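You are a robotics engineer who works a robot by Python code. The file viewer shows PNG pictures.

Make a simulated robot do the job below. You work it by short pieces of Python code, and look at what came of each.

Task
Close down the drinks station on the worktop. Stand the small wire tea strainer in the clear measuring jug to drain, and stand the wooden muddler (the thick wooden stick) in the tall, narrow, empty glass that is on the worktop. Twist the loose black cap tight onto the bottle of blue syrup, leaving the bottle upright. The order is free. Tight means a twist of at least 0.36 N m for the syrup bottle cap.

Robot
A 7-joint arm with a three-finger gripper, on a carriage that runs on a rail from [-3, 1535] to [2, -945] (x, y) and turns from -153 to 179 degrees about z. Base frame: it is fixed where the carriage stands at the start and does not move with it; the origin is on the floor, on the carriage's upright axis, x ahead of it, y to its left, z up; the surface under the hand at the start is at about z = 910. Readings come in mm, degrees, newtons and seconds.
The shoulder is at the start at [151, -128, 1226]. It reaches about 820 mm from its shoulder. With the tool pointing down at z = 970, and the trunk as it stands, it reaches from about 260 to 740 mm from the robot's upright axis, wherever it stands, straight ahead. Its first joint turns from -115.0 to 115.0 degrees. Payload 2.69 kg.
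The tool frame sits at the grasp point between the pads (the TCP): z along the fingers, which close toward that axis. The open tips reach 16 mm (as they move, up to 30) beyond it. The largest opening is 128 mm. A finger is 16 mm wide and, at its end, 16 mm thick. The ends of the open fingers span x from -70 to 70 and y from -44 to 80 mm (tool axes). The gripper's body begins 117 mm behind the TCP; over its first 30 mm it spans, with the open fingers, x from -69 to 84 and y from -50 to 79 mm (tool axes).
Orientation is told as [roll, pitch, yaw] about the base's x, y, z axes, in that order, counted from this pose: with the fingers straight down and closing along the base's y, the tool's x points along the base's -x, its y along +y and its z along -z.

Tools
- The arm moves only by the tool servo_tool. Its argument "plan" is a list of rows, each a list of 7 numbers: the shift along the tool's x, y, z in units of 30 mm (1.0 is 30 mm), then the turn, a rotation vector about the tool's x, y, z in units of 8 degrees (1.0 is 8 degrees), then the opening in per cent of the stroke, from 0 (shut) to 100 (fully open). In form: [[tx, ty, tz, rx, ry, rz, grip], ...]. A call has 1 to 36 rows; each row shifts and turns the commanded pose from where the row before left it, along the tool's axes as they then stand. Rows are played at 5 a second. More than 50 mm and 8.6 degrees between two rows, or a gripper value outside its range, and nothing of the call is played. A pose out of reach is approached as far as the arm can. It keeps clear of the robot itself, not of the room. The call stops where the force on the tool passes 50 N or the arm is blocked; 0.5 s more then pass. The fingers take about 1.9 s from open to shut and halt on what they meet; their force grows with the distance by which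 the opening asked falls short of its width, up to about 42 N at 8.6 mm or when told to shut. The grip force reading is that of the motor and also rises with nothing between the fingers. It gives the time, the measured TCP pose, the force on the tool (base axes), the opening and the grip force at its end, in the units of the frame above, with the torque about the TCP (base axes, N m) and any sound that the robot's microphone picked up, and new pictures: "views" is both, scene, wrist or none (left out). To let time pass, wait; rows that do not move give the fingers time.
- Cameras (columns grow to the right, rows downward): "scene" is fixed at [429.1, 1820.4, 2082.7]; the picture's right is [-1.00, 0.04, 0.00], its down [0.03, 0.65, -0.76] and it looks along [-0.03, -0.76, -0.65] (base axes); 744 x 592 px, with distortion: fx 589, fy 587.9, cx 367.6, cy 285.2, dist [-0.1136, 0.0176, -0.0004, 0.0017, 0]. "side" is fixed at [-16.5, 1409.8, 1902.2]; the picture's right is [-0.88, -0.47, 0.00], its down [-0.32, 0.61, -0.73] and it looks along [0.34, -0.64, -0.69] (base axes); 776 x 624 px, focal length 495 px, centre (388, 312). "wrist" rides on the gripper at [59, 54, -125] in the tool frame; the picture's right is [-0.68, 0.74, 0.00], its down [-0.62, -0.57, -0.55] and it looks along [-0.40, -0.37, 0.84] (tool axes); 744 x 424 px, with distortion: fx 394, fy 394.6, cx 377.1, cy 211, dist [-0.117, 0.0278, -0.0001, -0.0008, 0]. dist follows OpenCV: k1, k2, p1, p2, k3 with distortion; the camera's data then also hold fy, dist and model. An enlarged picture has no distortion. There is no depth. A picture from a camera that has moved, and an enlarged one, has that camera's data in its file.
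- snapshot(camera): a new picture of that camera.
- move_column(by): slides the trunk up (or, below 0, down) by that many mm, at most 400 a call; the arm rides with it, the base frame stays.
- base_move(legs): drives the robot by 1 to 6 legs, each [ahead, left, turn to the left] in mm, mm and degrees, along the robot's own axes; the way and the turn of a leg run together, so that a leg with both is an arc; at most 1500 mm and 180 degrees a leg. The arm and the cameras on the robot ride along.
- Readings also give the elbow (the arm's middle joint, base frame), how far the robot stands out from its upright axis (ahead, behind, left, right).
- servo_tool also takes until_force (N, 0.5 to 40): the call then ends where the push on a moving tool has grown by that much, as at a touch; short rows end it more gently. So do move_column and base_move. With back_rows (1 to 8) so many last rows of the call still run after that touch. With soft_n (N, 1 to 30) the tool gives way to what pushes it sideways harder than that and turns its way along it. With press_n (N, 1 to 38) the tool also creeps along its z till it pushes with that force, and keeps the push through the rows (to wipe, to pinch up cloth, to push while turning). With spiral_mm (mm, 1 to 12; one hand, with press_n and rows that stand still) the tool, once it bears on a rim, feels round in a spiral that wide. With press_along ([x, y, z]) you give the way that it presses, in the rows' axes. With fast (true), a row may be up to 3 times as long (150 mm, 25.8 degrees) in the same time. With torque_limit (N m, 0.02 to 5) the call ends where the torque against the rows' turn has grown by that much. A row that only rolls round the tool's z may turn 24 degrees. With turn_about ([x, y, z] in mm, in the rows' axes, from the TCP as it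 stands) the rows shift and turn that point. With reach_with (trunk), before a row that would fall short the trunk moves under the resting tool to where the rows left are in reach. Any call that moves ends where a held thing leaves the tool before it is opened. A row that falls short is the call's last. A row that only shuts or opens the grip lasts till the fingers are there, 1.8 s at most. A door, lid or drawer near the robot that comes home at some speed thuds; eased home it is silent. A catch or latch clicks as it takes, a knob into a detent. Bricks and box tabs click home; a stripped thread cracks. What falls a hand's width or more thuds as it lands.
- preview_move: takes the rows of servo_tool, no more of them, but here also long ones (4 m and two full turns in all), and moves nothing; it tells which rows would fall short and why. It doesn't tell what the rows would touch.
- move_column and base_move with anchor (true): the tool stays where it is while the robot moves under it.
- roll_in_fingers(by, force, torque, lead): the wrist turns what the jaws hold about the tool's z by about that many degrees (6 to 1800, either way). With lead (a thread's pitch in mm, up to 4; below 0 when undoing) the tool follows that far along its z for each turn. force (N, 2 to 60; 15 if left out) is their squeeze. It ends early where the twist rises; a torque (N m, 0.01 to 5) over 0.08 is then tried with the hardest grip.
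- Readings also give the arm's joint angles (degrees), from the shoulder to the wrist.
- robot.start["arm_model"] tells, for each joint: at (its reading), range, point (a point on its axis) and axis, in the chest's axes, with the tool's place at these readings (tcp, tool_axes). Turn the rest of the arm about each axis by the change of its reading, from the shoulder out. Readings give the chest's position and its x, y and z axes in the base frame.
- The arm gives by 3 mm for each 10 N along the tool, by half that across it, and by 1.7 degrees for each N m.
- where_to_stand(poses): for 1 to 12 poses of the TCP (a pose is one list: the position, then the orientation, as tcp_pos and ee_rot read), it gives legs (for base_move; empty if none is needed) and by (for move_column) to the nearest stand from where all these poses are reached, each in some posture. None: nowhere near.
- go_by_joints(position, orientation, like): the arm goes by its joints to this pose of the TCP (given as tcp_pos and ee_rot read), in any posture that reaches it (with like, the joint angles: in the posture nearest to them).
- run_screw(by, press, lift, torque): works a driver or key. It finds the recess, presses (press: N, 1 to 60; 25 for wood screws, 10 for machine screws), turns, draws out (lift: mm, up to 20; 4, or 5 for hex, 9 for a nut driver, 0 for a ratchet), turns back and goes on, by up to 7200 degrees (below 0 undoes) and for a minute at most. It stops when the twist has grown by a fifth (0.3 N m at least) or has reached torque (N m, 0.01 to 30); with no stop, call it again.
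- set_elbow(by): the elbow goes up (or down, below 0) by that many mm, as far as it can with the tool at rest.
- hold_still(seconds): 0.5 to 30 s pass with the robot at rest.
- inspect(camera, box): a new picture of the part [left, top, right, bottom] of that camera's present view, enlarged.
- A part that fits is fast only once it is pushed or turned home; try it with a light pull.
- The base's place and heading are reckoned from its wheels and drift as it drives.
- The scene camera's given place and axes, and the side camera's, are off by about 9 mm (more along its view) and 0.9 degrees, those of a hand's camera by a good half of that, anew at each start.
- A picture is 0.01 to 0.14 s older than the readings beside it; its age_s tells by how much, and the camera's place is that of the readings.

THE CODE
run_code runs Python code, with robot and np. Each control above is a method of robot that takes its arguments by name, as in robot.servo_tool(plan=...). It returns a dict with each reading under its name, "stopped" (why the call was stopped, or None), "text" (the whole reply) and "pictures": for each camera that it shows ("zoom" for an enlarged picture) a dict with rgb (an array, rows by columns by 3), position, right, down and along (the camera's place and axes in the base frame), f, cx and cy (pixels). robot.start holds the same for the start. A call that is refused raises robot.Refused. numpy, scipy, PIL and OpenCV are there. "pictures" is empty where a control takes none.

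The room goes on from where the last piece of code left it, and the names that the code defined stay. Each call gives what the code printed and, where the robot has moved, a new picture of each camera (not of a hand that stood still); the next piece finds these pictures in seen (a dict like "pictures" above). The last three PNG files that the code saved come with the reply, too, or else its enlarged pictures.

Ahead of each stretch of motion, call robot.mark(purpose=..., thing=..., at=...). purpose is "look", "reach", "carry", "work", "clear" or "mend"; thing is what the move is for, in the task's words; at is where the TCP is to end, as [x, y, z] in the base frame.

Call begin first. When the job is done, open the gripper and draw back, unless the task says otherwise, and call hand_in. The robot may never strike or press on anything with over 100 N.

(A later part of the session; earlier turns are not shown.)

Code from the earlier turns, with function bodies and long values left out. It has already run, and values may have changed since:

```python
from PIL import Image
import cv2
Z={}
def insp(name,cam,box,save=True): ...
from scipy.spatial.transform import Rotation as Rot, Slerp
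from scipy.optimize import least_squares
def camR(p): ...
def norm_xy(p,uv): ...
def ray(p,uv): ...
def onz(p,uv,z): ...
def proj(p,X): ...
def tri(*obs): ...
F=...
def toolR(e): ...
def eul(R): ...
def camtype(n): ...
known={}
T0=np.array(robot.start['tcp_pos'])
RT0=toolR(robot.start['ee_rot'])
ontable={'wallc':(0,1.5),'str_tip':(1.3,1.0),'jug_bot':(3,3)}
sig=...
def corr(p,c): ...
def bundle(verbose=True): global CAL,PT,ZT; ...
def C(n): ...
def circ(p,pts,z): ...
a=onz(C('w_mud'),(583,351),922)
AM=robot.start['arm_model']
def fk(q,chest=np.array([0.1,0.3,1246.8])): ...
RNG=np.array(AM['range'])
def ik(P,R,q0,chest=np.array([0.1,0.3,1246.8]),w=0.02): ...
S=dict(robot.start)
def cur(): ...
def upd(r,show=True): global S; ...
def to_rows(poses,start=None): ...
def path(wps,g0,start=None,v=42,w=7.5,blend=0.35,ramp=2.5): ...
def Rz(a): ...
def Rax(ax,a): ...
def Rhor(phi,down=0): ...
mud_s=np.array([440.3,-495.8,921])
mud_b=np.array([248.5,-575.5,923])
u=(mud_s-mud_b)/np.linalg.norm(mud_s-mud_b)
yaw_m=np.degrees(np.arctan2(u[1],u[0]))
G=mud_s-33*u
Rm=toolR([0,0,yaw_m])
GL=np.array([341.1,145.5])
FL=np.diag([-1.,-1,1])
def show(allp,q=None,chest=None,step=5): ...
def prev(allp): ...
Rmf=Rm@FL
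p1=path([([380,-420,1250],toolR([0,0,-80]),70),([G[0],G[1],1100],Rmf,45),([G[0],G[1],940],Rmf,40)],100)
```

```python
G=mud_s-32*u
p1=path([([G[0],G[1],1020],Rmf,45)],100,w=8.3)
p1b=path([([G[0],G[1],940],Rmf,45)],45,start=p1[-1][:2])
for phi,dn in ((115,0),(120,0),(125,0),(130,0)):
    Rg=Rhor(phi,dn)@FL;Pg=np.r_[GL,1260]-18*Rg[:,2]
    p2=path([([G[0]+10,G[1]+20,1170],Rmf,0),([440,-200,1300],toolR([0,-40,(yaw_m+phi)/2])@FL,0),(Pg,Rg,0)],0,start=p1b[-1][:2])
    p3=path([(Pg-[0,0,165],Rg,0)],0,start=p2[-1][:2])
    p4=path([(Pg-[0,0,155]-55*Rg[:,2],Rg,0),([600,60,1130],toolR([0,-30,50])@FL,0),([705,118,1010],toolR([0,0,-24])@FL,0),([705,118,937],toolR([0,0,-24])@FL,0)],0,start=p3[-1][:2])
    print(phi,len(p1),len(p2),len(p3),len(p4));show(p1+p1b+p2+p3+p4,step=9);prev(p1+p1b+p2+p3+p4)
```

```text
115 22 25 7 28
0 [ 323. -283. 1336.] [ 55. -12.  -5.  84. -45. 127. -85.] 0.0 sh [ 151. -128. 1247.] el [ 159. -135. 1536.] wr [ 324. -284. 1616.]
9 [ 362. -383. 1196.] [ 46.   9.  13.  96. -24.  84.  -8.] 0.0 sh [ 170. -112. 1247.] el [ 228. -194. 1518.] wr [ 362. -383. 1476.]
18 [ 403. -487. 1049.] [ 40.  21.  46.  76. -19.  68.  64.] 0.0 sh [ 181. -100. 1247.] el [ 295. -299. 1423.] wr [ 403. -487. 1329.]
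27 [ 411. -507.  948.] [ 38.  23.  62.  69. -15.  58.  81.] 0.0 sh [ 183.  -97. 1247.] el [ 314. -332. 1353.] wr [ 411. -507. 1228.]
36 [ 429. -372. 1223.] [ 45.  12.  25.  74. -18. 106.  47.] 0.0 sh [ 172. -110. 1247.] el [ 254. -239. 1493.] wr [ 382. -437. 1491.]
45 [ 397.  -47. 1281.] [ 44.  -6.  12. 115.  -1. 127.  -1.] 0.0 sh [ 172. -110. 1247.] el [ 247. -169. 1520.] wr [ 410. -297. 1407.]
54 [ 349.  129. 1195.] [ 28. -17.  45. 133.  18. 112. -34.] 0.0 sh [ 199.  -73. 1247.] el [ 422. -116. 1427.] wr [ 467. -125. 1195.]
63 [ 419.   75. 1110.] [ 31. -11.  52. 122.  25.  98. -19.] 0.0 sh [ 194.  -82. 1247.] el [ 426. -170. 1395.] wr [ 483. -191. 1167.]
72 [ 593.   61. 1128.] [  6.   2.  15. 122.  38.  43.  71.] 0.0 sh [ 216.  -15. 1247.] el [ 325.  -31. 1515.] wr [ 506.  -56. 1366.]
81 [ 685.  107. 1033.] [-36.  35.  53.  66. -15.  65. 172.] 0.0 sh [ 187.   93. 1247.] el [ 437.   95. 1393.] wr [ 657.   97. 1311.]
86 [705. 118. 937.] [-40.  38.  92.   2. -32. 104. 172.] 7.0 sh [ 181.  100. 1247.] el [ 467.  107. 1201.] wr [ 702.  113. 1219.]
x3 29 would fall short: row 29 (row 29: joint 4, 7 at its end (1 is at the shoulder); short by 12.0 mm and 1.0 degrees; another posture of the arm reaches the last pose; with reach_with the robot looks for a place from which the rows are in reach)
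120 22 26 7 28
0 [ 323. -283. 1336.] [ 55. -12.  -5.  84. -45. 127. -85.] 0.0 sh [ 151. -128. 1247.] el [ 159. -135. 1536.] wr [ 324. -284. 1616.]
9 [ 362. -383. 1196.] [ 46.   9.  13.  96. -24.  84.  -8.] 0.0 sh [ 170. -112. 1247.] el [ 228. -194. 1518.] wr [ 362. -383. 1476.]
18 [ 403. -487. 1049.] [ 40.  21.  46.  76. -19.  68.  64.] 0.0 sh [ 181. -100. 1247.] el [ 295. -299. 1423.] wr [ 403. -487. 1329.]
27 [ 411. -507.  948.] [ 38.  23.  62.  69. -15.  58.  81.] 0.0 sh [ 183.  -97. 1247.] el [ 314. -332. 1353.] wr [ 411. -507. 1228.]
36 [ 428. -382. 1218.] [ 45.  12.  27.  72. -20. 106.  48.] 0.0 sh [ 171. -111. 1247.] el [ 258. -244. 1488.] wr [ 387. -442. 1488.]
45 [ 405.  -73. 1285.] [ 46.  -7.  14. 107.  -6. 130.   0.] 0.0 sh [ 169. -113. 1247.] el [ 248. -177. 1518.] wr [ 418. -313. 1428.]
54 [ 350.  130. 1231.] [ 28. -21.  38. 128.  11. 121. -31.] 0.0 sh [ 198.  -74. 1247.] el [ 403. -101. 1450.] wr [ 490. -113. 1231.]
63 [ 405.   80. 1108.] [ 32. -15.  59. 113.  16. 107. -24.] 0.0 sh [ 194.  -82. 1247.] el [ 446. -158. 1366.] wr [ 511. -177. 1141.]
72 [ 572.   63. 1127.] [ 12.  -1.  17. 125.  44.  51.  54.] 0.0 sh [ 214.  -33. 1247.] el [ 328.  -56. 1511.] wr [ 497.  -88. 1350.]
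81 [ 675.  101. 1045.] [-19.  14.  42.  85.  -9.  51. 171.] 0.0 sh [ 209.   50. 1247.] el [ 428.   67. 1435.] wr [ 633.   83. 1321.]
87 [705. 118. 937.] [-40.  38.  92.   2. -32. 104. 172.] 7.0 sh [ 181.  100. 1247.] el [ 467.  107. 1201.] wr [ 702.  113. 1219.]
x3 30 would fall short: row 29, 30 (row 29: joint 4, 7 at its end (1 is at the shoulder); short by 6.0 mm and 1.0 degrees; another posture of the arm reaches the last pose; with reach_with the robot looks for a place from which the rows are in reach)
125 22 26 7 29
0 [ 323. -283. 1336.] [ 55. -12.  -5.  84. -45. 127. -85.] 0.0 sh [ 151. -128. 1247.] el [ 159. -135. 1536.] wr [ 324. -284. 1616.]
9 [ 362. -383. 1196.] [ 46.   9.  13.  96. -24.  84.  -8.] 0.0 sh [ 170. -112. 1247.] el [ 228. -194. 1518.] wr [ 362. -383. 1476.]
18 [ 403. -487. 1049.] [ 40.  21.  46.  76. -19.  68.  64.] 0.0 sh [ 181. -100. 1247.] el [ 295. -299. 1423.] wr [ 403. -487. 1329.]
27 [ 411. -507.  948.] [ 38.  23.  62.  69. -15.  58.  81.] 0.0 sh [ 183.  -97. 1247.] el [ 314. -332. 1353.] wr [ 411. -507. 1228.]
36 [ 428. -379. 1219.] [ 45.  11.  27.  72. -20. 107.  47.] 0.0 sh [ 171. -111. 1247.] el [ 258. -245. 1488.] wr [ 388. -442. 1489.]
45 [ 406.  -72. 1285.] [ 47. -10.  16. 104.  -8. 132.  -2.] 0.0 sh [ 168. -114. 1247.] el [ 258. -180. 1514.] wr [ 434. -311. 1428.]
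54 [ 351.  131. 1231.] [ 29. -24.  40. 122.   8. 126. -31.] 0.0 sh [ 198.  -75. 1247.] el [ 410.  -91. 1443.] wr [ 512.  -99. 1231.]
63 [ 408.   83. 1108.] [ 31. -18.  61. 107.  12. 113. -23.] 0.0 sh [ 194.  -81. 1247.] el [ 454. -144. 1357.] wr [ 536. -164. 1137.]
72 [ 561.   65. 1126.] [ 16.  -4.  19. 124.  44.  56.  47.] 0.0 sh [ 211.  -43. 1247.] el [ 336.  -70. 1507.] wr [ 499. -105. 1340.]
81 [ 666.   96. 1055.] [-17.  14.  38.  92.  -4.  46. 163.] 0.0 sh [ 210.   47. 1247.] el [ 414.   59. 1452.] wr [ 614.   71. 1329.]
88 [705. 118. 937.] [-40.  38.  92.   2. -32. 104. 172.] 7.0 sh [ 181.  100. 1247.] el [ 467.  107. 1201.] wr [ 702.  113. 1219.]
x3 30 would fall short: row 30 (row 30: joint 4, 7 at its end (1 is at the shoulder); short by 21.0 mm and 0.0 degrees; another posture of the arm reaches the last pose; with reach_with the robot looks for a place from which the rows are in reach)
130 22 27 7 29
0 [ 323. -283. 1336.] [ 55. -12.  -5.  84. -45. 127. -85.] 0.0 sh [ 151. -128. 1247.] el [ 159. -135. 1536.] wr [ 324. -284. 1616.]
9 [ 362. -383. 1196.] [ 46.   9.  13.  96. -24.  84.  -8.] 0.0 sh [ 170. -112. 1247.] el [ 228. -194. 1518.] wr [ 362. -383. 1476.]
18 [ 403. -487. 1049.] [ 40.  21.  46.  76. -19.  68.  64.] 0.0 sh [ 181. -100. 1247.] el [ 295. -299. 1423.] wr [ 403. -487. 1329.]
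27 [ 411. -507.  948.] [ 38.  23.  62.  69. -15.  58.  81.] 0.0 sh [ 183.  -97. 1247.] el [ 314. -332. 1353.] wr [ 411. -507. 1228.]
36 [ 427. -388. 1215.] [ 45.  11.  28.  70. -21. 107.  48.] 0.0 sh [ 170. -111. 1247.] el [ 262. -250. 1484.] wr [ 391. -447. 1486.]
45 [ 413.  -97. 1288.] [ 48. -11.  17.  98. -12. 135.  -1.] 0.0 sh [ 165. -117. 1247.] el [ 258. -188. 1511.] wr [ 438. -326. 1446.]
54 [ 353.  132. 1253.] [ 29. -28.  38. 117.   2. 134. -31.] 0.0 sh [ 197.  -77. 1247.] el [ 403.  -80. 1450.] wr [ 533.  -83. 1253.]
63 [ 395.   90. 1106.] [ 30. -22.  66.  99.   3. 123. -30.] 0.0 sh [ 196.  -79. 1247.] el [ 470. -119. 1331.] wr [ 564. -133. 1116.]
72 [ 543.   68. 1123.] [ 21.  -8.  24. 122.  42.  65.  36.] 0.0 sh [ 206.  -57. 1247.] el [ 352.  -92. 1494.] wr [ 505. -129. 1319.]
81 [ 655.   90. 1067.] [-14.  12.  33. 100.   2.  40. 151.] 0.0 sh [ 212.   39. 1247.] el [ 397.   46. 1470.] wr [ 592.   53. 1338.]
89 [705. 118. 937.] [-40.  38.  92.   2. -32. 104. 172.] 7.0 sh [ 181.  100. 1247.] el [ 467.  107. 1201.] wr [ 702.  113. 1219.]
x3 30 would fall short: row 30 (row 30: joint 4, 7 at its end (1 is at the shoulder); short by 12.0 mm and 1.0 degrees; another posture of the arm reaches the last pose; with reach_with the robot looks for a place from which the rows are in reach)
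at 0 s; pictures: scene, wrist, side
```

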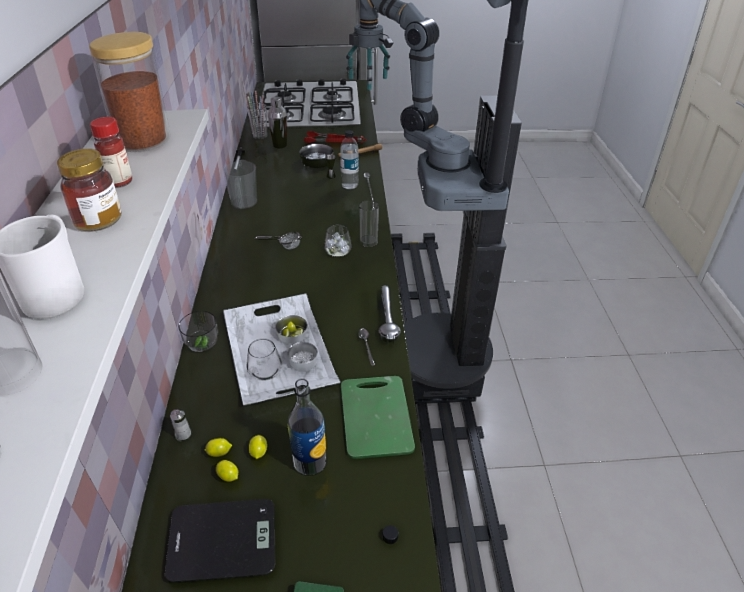

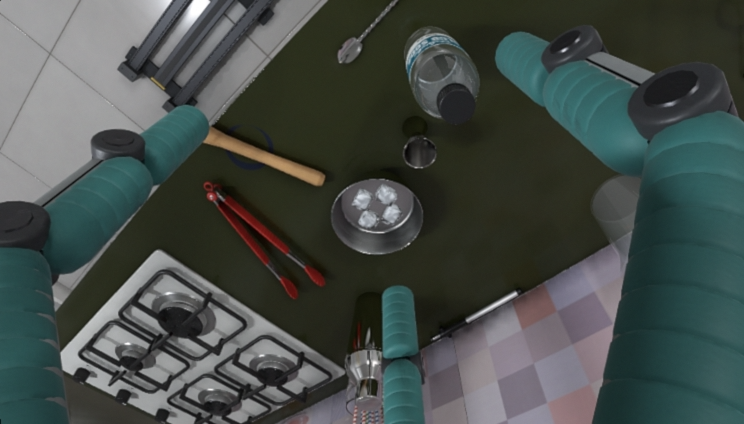

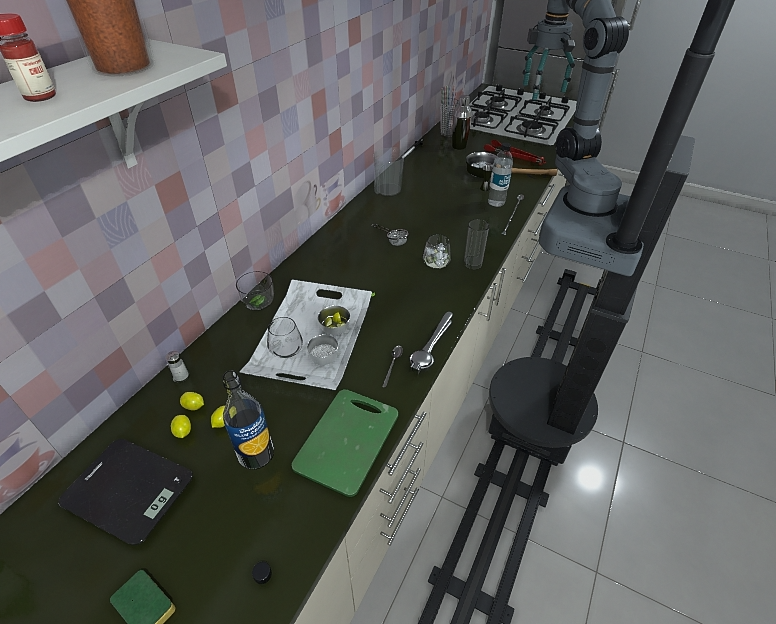

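```python
def go(wps,g0,views='none',kw={},**k):
    pp=path(wps,g0,**k);rows=to_rows(pp)
    assert len(rows)<=36,len(rows)
    return upd(robot.servo_tool(plan=rows,views=views,**kw))
Gt=G-6.3*Rmf[:,1]
robot.mark(purpose='reach',thing='wooden muddler',at=[float(Gt[0]),float(Gt[1]),940.])
r=go([([Gt[0],Gt[1],1005],Rmf,45)],100,w=8.3)
```

```text
t: 4.9
tcp_pos: [409.4, -502.8, 1007.0]
ee_rot: [0.1, 0.3, -157.3]
ft_force: [-0.5, -0.4, -0.3]
ft_torque: [-0.01, 0.0, 0.05]
gripper_width: 56.9
grasp_force: 0.1
joint angles: [38.1, 23.1, 53.6, 70.6, -17.4, 65.4, 78.1]
elbow: [304.9, -315.8, 1388.5]
joints allow a turn about the tool's z of: [100.0, -260.0]
trunk travel left (down, up): [-863.0, 127.0]
robot x, y, heading: [-3.1, -0.6, 0.0]
stands out: [511.0, 218.0, 1745.0, 1156.0]
chest position: [0.2, 0.1, 1246.8]
chest axes: [[1.0, 0.0, -0.0001], [0.0, 1.0, 0.0002], [0.0001, -0.0002, 1.0]]
at 5 s; pictures: scene, wrist, side
```

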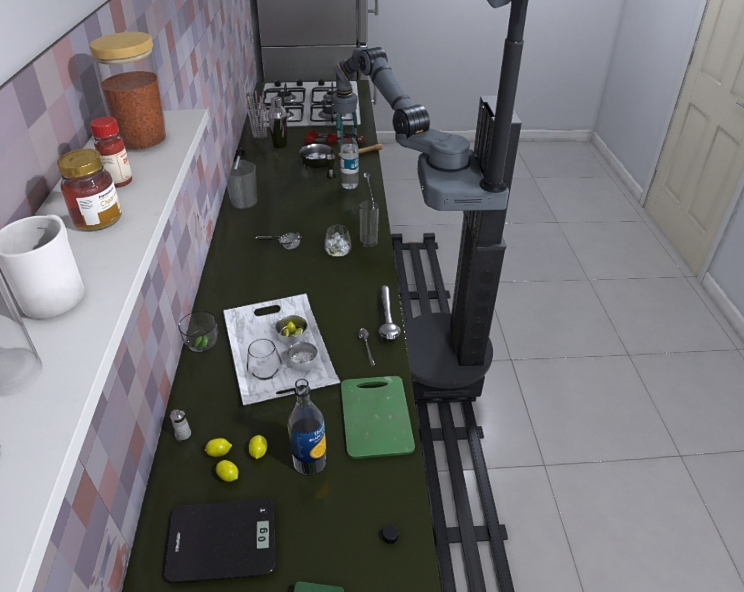

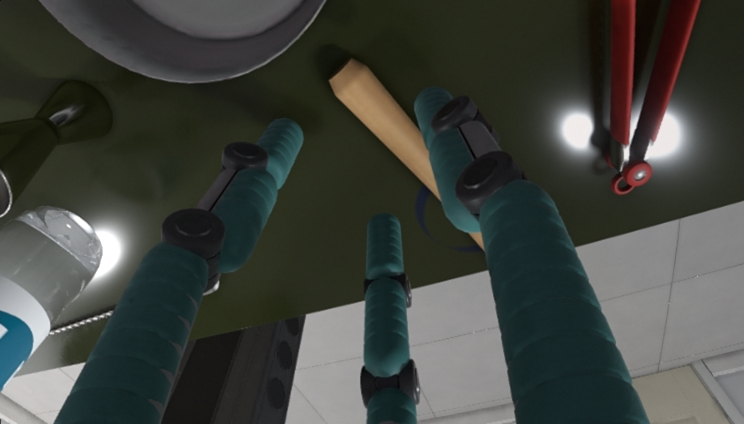

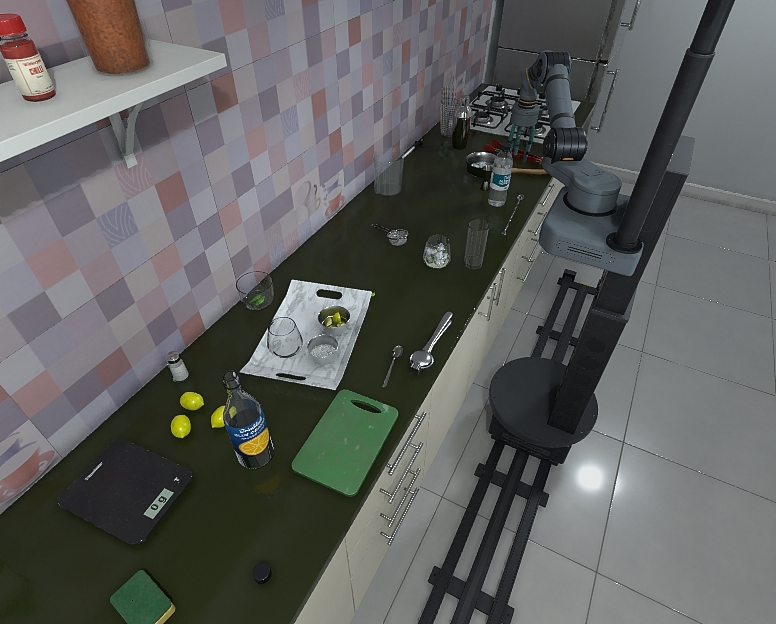

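```python
POSE={n:(T0,RT0) for n in Z}
def insp(name,cam,box,save=True):
    r=robot.inspect(camera=cam,box=box)
    p=r['pictures']['zoom']; Z[name]=p; POSE[name]=cur()
    if save: Image.fromarray(p['rgb']).save(name+'.png')
    return p
Z['w0']=robot.start['pictures']['wrist'];Z['w1']=seen['wrist'];POSE['w1']=cur();POSE['w0']=(T0,RT0)
insp('w1_a','wrist',[230,40,530,250]);insp('w1_b','wrist',[560,120,744,240]);insp('d1_g','side',[470,80,590,180]);
```

```text
at 5 s; pictures: w1_a.png, w1_b.png, d1_g.png
```

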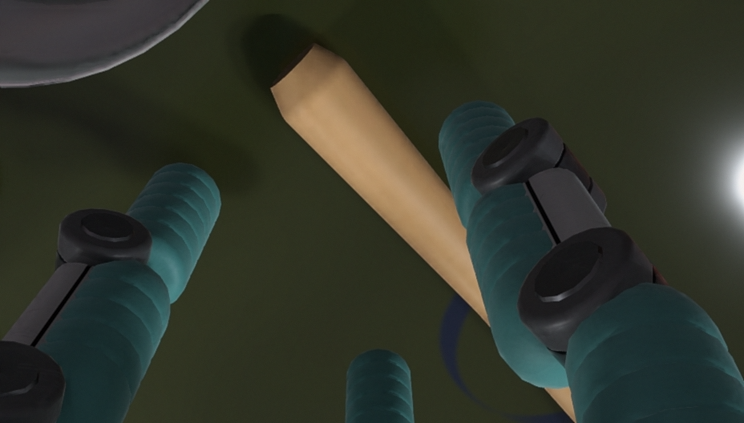

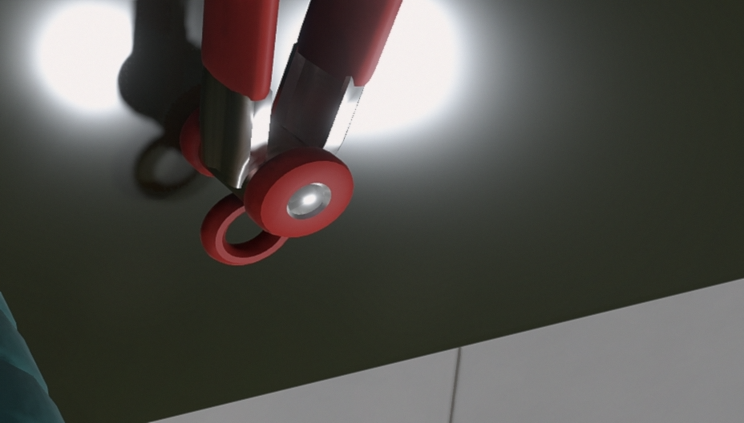

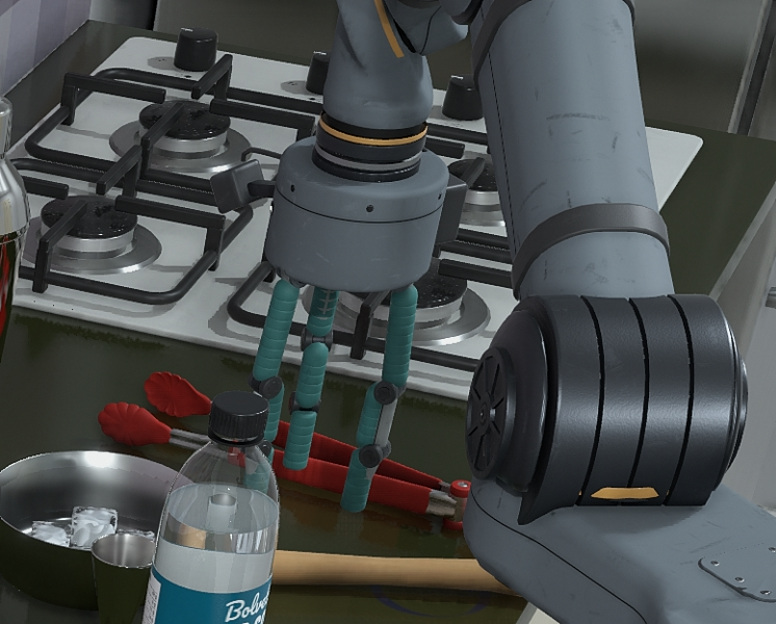

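```python
F['tong_pin'].append(('w1_b',(308.5,200.5)));F['tong_ring'].append(('w1_b',(244,229)))
F['mud_s']=[('w1_a',(293,66)),('w_mud',(583,352)),('s_mud',(325,301))];sig['mud_s']=2;sig['tong_ring']=2.5;sig['tong_pin']=2
bundle(False)
def fingers(w): 
    r=w/2+8;return np.array([[0,r],[-.866*r,-.5*r],[.866*r,-.5*r]])
def overlay(n,sets,name=None,cam=None):
    p=cam or C(n);im=Z[n]['rgb'].copy()
    im=np.clip(255*(im/255.)**0.7,0,255).astype(np.uint8)
    for X,col in sets:
        uv=np.atleast_2d(proj(p,X))
        if len(uv)>1: cv2.polylines(im,[np.round(uv*8).astype(np.int32)],False,col,1,cv2.LINE_AA,3)
        else: cv2.drawMarker(im,tuple(int(round(a)) for a in uv[0]),col,0,9,1)
    Image.fromarray(im).save((name or n+'_o')+'.png')
th=np.linspace(0,2*np.pi,49)
def ring(c,r,R=np.eye(3)): return np.array(c)+(np.c_[r*np.cos(th),r*np.sin(th),0*th])@R.T
def fsets(n,w,zt):
    P,R=POSE[n];return [(ring(P+R@np.r_[f,z],rr,R),(255,255,0)) for f in fingers(w) for z,rr in ((zt,5),(zt-4,8))]
overlay('w1_a',fsets('w1_a',56.9,29.5));overlay('w0',fsets('w0',127.9,16));overlay('d1_g',fsets('d1_g',56.9,29.5))
print(PT['mud_s'],PT['gl_top'],PT['tong_pin'])
```

```text
[[-1.27 -1.62  5.1   1.15  0.59  0.12]
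 [-3.72 -4.75  6.29 -0.15  0.26 -0.19]
 [ 5.37  4.05 -1.53 -0.63  0.13 -0.73]] 907.8263183840031 [4.55 4.02 7.38 0.1  0.11 0.2  3.97 3.51 5.86 0.13 0.1  0.18 1.35 1.49 1.82 0.2  0.15 0.2  3.01] 18.798711093946444
[ 438.12 -496.98  921.31] [ 339.    144.15 1058.88] [ 331.   -644.98  939.22]
at 5 s; pictures: w1_a_o.png, w0_o.png, d1_g_o.png
```

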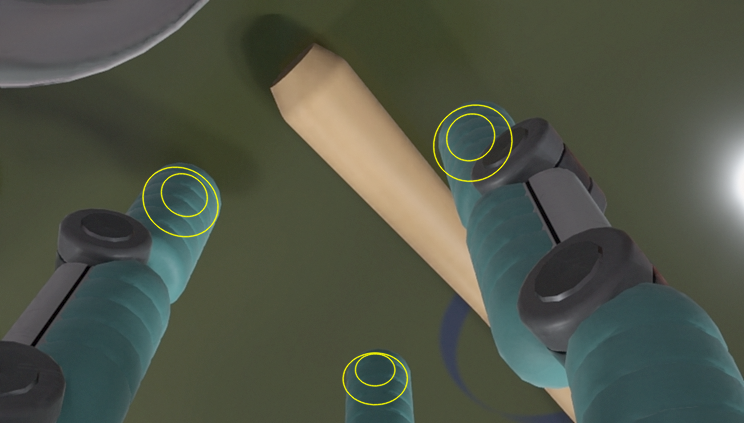

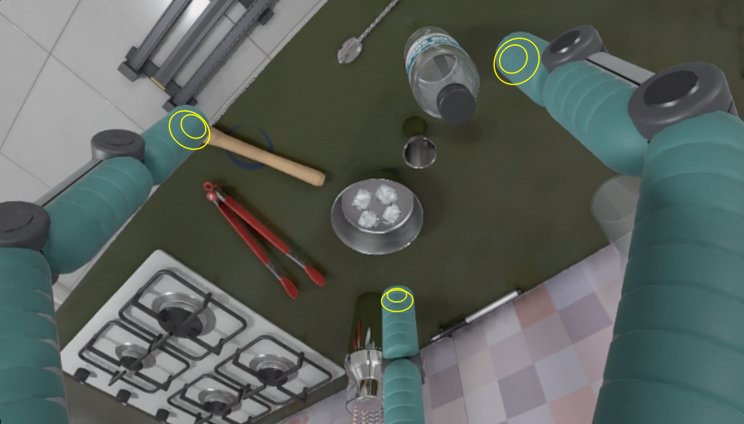

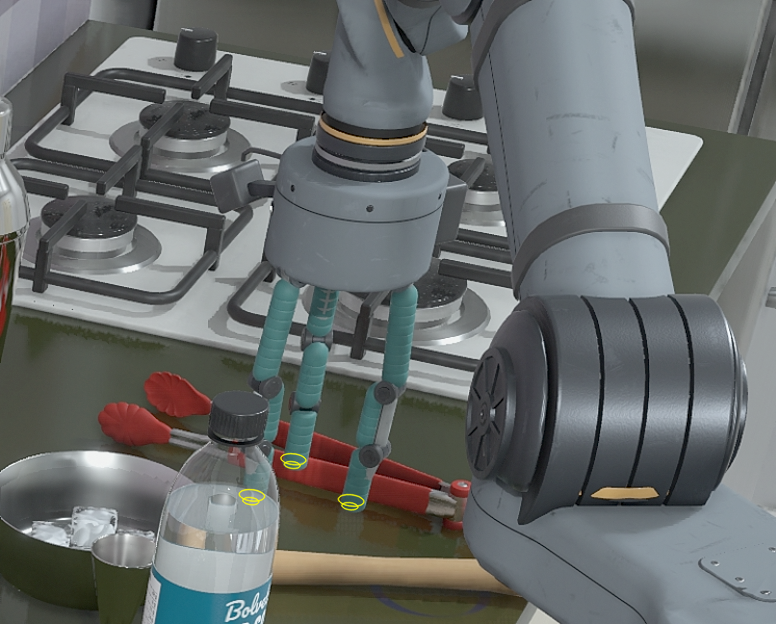

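```python
P1,R1=POSE['w1_a']
for k,f,uv in zip(('t1','l1','r1'),fingers(56.9),[(478,139.5),(379,375.5),(182.5,198.5)]):
    F[k]=[('w1_a',uv)];known[k]=(P1+R1@np.r_[f,27],0.7);sig[k]=2
for k,f,uv in zip(('t1d','l1d'),fingers(56.9),[(295,465),(353,508)]):
    F[k]=[('d1_g',uv)];known[k]=(P1+R1@np.r_[f,28.7],1.0);sig[k]=2
ontable['mud_s']=(11.7,0.7)
bundle(False);print(PT['mud_s'],PT['gl_top'])
mud_s=PT['mud_s'].copy()
m2=(onz(C('w1_a'),(440,177),921)+onz(C('w1_a'),(392,226),921))/2
print(m2,np.degrees(np.arctan2(*(mud_s-m2)[1::-1])))
G=mud_s-32.5*u;Gt=G-6.3*Rmf[:,1];print(Gt)
robot.mark(purpose='reach',thing='wooden muddler',at=[float(Gt[0]),float(Gt[1]),941.])
pp=path([([Gt[0],Gt[1],941],Rmf,40)],45,v=25,ramp=2)
rows=to_rows(pp)+[[0,0,0,0,0,0,40],[0,0,0,0,0,0,15]]
r=upd(robot.servo_tool(plan=rows))
```

```text
[[-0.14 -3.63  9.54  1.15  0.53  0.19]
 [-1.51 -5.54  9.9  -0.1   0.19 -0.13]
 [ 4.22  3.82 -1.13 -0.73  0.26 -0.67]] 910.7046567463632 [4.28 3.64 6.37 0.08 0.1  0.18 3.63 3.16 5.05 0.1  0.09 0.16 0.67 0.76 1.34 0.14 0.09 0.17 1.48] 21.49659792589881
[ 438.38 -496.6   922.51] [ 339.45  143.51 1059.78]
[ 389.59 -516.1   921.  ] 21.790105463953577
[ 405.95 -503.25  922.82]
t: 7.3
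tcp_pos: [405.1, -504.5, 940.3]
ee_rot: [0.0, -0.1, -157.7]
ft_force: [0.5, 1.0, 0.2]
mean force: [0.37, 0.11, -0.03]
ft_torque: [-0.01, 0.01, -0.01]
gripper_width: 19.3
grasp_force: 0.0
joint angles: [36.7, 25.0, 61.7, 70.6, -15.0, 55.7, 81.2]
elbow: [313.0, -332.3, 1349.5]
joints allow a turn about the tool's z of: [100.0, -260.0]
trunk travel left (down, up): [-863.0, 127.0]
robot x, y, heading: [-3.1, -0.6, 0.0]
stands out: [507.0, 218.0, 1745.0, 1156.0]
chest position: [0.1, 0.3, 1246.8]
chest axes: [[1.0, 0.0, 0.0], [0.0, 1.0, 0.0], [0.0, 0.0, 1.0]]
at 7 s; pictures: scene, wrist, side
```

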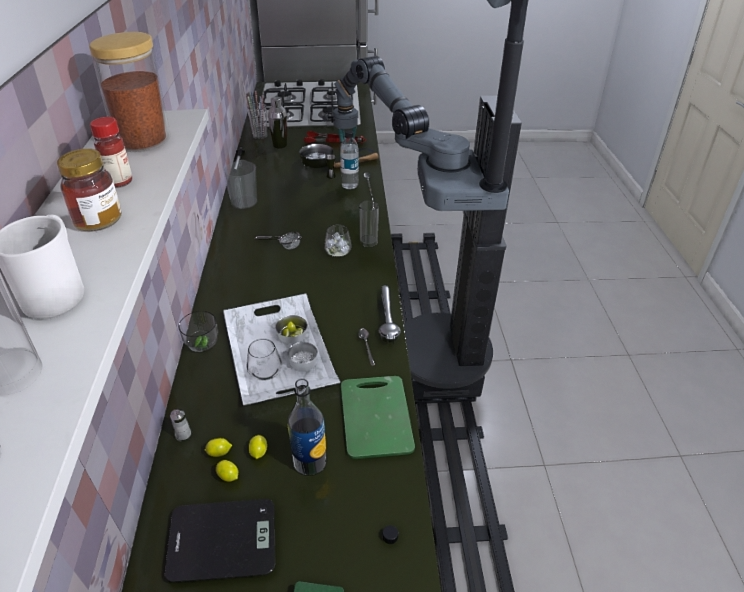

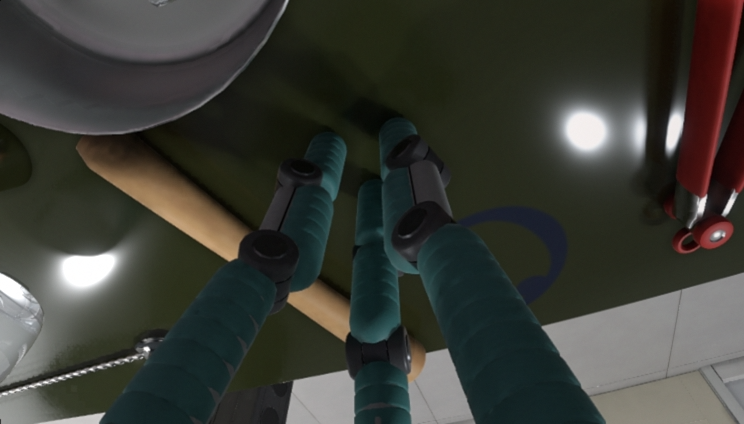

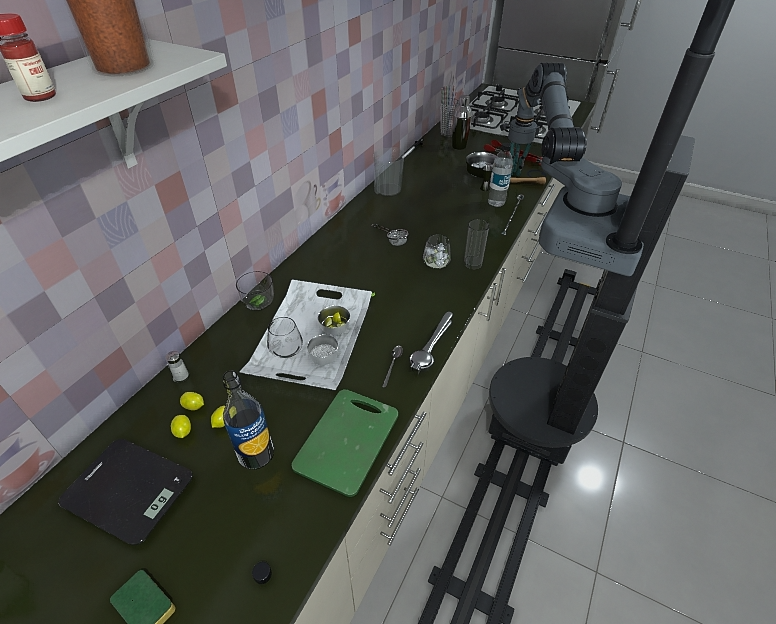

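```python
Z['w2']=seen['wrist'];POSE['w2']=cur()
print(np.array(rows))
insp('s2_mud','scene',[295,115,395,195]);insp('d2_mud','side',[465,130,575,215])
overlay('w2',fsets('w2',19.3,27)+[(np.array([mud_s+t*(mud_b-mud_s) for t in np.linspace(0,1,20)]),(255,0,0))])
print(onz(C('w2'),(84,140),922),onz(C('w2'),(415,362),924))
```

```text
[[-0.01 -0.    0.18  0.   -0.    0.   44.58]
 [-0.03 -0.01  0.55  0.   -0.01  0.   43.33]
 [-0.04 -0.01  0.73  0.   -0.01  0.01 41.67]
 [-0.03 -0.01  0.55  0.   -0.01  0.   40.42]
 [-0.01 -0.    0.18  0.   -0.    0.   40.  ]
 [ 0.    0.    0.    0.    0.    0.   40.  ]
 [ 0.    0.    0.    0.    0.    0.   15.  ]]
[ 459.07 -397.26  922.  ] [ 272.13 -487.46  924.  ]
at 7 s; pictures: s2_mud.png, d2_mud.png, w2_o.png
```

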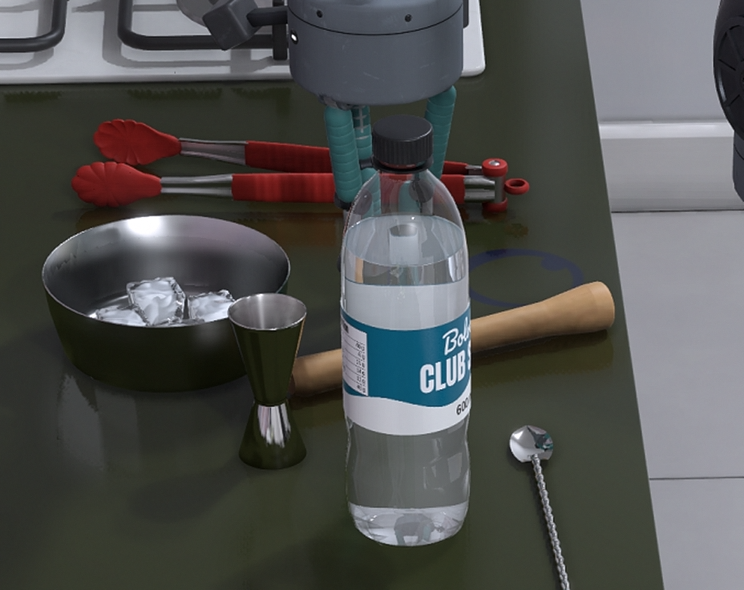

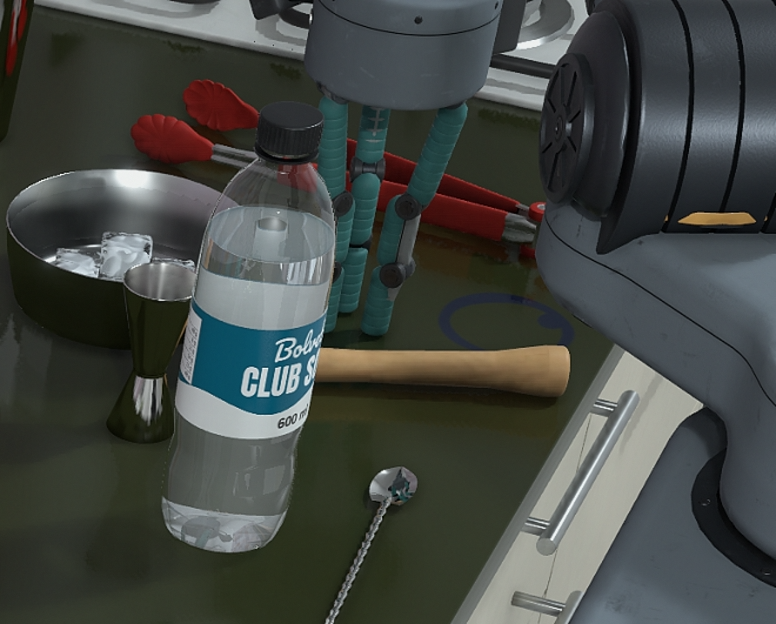

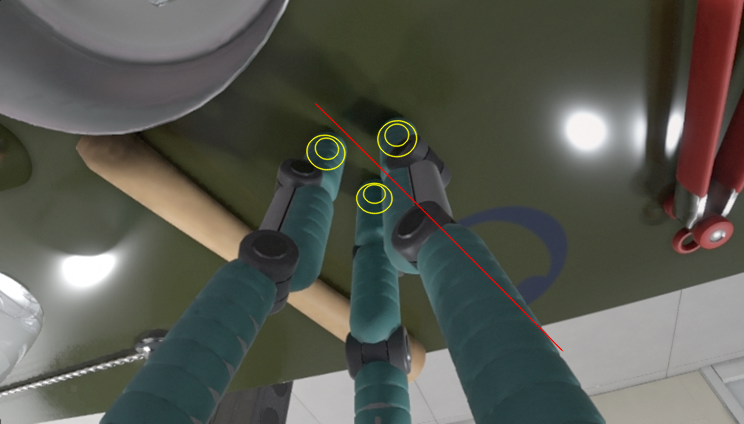

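```python
insp('w2_a','wrist',[40,90,290,280]);insp('w2_b','wrist',[270,90,470,230])
print('bowl',tri((C('s_mud'),(166,270)),(C('w0'),(377,216))))
for z in (955,962): print(circ(C('s_mud'),[(42,270),(290,270),(166,215),(166,326)],z),circ(C('w0'),[(331,216),(423,216),(377,179),(377,254)],z))
print(PT['jigger'],PT['soda_cap'])
print(onz(C('s2_mud'),(607,305),924.5),onz(C('d2_mud'),(569,371),924.5))
```

```text
bowl (array([ 528.29, -461.27,  960.82]), [1.7, 1.7])
(array([ 530.26, -476.28]), np.float64(143.8), array([ 0.4,  0.4, -0.4, -0.4])) (array([ 533.61, -466.98]), np.float64(145.6), array([ 0.3,  0.3, -0.3, -0.2]))
(array([ 529.63, -462.05]), np.float64(142.9), array([ 0.4,  0.4, -0.4, -0.4])) (array([ 529.96, -463.66]), np.float64(143.6), array([ 0.3,  0.3, -0.3, -0.2]))
[ 470.04 -333.83  998.22] [ 394.35 -248.87 1143.91]
[ 271.81 -480.75  924.5 ] [ 270.04 -483.4   924.5 ]
at 7 s; pictures: w2_a.png, w2_b.png
```

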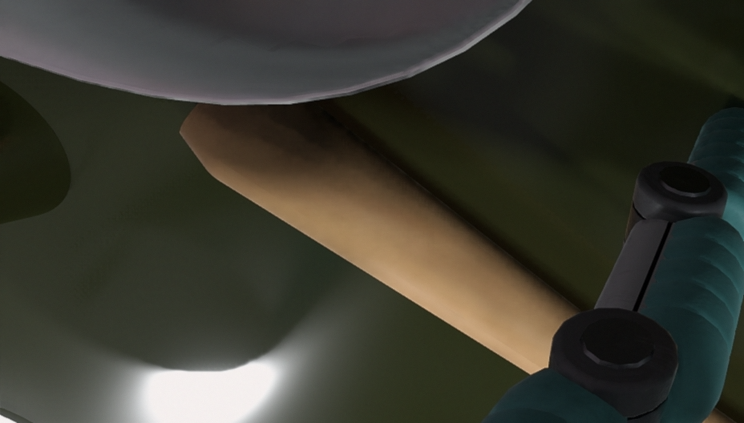

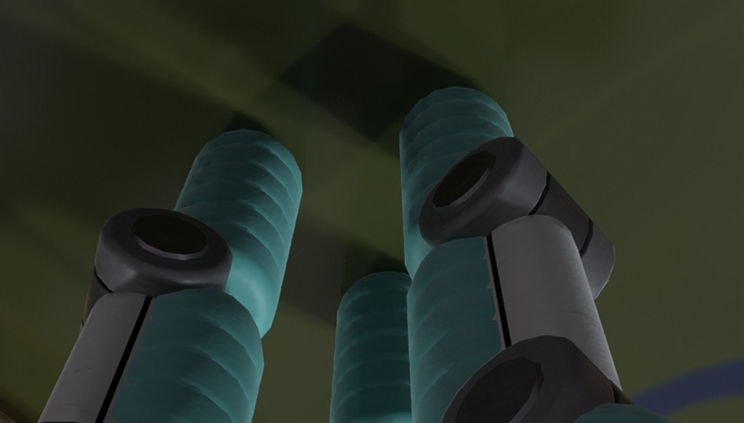

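```python
def raydist(p,uv,A,d):
    o,v=ray(p,uv);n=np.cross(v,d);n/=np.linalg.norm(n)
    M=np.array([v,-d,n]).T;t=np.linalg.solve(M,A-o);return abs(t[2]),t[1]
# profile from the first close view
for uv in [(272,88),(315,43),(283,119),(347,63),(392,226),(440,177),(487,322),(560,407)]:
    print(uv,np.round(raydist(C('w1_a'),uv,mud_s,-u),1))
def prof(s): return np.interp(s,[0,8,50,94,136,167,195,207],[8,11.7,10.5,9.7,9.7,10.5,14,14])
def resm(x):
    A=np.array([x[0],x[1],922.3]);d=-np.array([np.cos(np.radians(x[2])),np.sin(np.radians(x[2])),-.012]);r=[]
    for uv in [(213,175),(370,274),(530,374),(585,310),(480,231)]:
        a,s=raydist(C('w2_a'),uv,A,d);r.append(a-prof(s))
    r.append(raydist(C('w2_a'),(180,131),A,d)[1]);r.append(raydist(C('w2_a'),(213,175),A,d)[1]-8)
    r+=list((A+207*d-[271,-483.5,0])[:2]*.3)
    return r
s=least_squares(resm,[459,-397,25]);print(s.x,s.fun)
mud2=np.array([s.x[0],s.x[1],922.3]);yaw2=s.x[2];u2=np.array([np.cos(np.radians(yaw2)),np.sin(np.radians(yaw2)),0]);Rm2=toolR([0,0,yaw2])@FL
for sc in (33,36):
  for w in (51,58,64):
    Gt=mud2-sc*u2-8*Rm2[:,1]
    out=[]
    for ex in (0,18):
        fw=np.array([Gt+Rm2@np.r_[f,0] for f in fingers(w+ex)])[:,:2]
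        out+=[np.linalg.norm(fw-[529.8,-463],axis=1).min()-71.7-9,np.linalg.norm(fw-[470,-333.8],axis=1).min()-21.5-9]
    print(sc,w,Gt,np.round(out,1))
print('knuckles',[(cur()[1].T@(tri((C('d2_mud'),a),(C('w2'),b))[0]-cur()[0])) for a,b in [((404,208),(378,352))]])
```

```text
(272, 88) [8.1 0.2]
(315, 43) [ 8.3 -0. ]
(283, 119) [11.7  7.9]
(347, 63) [11.2  9.5]
(392, 226) [10.1 52.1]
(440, 177) [ 9.8 51.2]
(487, 322) [ 9.1 97.8]
(560, 407) [ 10.8 141.7]
[ 460.46 -403.02   23.14] [-0.1  -0.22 -0.83 -0.32 -0.67 -0.35  0.49 -0.26 -0.27]
33 51 [ 426.97 -408.64  922.3 ] [12.  22.7  6.8 13.9]
33 58 [ 426.97 -408.64  922.3 ] [ 9.9 19.3  4.9 10.5]
33 64 [ 426.97 -408.64  922.3 ] [ 8.2 16.4  3.4  7.7]
36 51 [ 424.22 -409.82  922.3 ] [14.4 25.   9.3 16.2]
36 58 [ 424.22 -409.82  922.3 ] [12.3 21.6  7.5 12.7]
36 64 [ 424.22 -409.82  922.3 ] [10.6 18.6  6.   9.8]
knuckles [array([-20.46, -13.28, -51.16])]
at 7 s; pictures: none, as the robot has not moved
```

```python
Gt=mud2-34.5*u2-8*Rm2[:,1]
robot.mark(purpose='mend',thing='wooden muddler',at=[float(Gt[0]),float(Gt[1]),941.5])
P,R=cur()
pp=path([(P+[1,5,52],R,32),([Gt[0],Gt[1]-4,995],Rm2,45),([Gt[0],Gt[1],965],Rm2,45),([Gt[0],Gt[1],941.5],Rm2,45)],15,v=24,ramp=3,blend=.6)
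for p,_,g in pp: print(p,round(g))
r=upd(robot.servo_tool(plan=to_rows(pp)))
```

```text
[ 405.17 -504.16  943.88] 16
[ 405.38 -503.12  954.64] 20
[ 405.85 -500.85  971.96] 25
[ 407.74 -492.32  986.38] 31
[ 411.29 -476.51  992.81] 35
[ 416.01 -455.62  993.67] 39
[ 420.7  -434.85  993.97] 42
[ 424.01 -419.32  987.92] 44
[ 425.5  -411.19  973.38] 45
[ 425.59 -409.66  955.88] 45
[ 425.59 -409.31  945.1 ] 45
[ 425.59 -409.23  941.5 ] 45
t: 10.1
tcp_pos: [425.6, -408.6, 942.0]
ee_rot: [0.2, -0.1, -156.8]
ft_force: [-0.5, -0.7, 0.0]
ft_torque: [0.03, 0.0, -0.04]
gripper_width: 55.8
grasp_force: 0.0
joint angles: [23.3, 34.0, 52.3, 93.2, -10.5, 39.9, 89.4]
elbow: [340.9, -273.6, 1393.8]
joints allow a turn about the tool's z of: [90.0, -280.0]
trunk travel left (down, up): [-863.0, 127.0]
robot x, y, heading: [-3.1, -0.6, 0.0]
stands out: [528.0, 219.0, 1745.0, 1156.0]
chest position: [0.2, 0.4, 1246.8]
chest axes: [[1.0, 0.0, 0.0], [0.0, 1.0, -0.0001], [0.0, 0.0001, 1.0]]
at 10 s; pictures: scene, wrist, side
```

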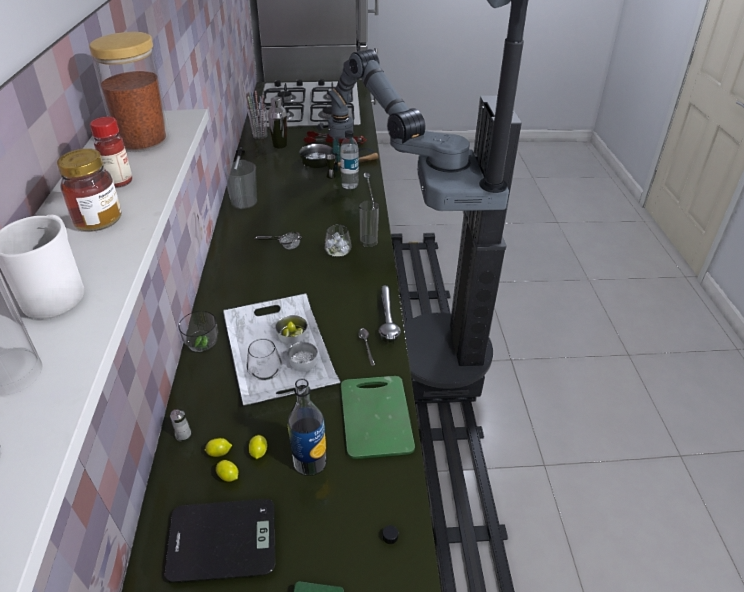

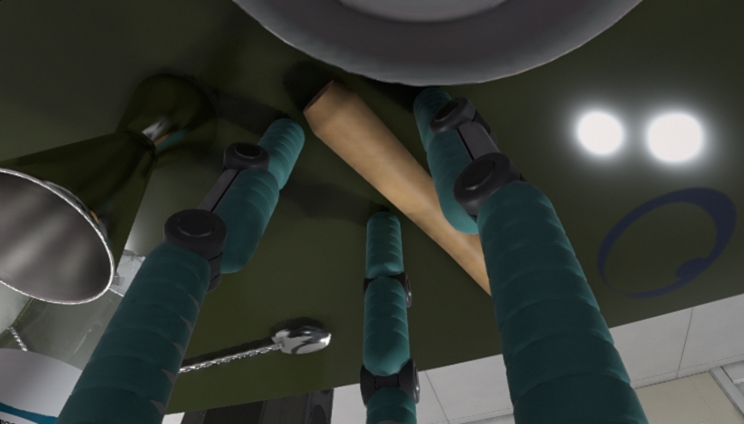

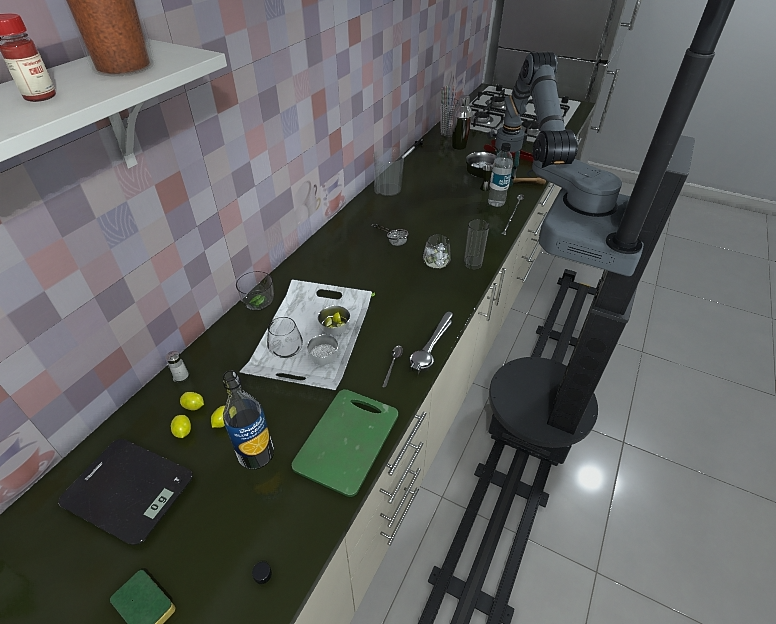

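```python
Z['w3']=seen['wrist'];POSE['w3']=cur()
P,R=cur();print('end in tool',R.T@(onz(C('w3'),(318,96),922.3)-P))
robot.mark(purpose='reach',thing='wooden muddler',at=[float(Gt[0]),float(Gt[1]),941.])
r=upd(robot.servo_tool(plan=[[0,0,.02,0,0,0,36],[0,0,.015,0,0,0,29],[0,0,0,0,0,0,21.5]]))
```

```text
end in tool [35.25  5.27 19.66]
t: 11.9
tcp_pos: [425.8, -407.9, 942.1]
ee_rot: [0.2, -0.1, -156.8]
ft_force: [-0.5, 1.2, -0.2]
ft_torque: [-0.04, 0.02, -0.01]
gripper_width: 32.2
grasp_force: 18.1
joint angles: [23.3, 34.0, 52.5, 93.1, -10.4, 39.7, 89.4]
elbow: [337.6, -271.1, 1393.1]
joints allow a turn about the tool's z of: [90.0, -280.0]
trunk travel left (down, up): [-863.0, 127.0]
robot x, y, heading: [-3.1, -0.6, 0.0]
stands out: [528.0, 219.0, 1745.0, 1156.0]
chest position: [0.1, 0.3, 1246.8]
chest axes: [[1.0, 0.0, 0.0], [0.0, 1.0, 0.0], [0.0, 0.0, 1.0]]
at 12 s; pictures: scene, wrist, side
```

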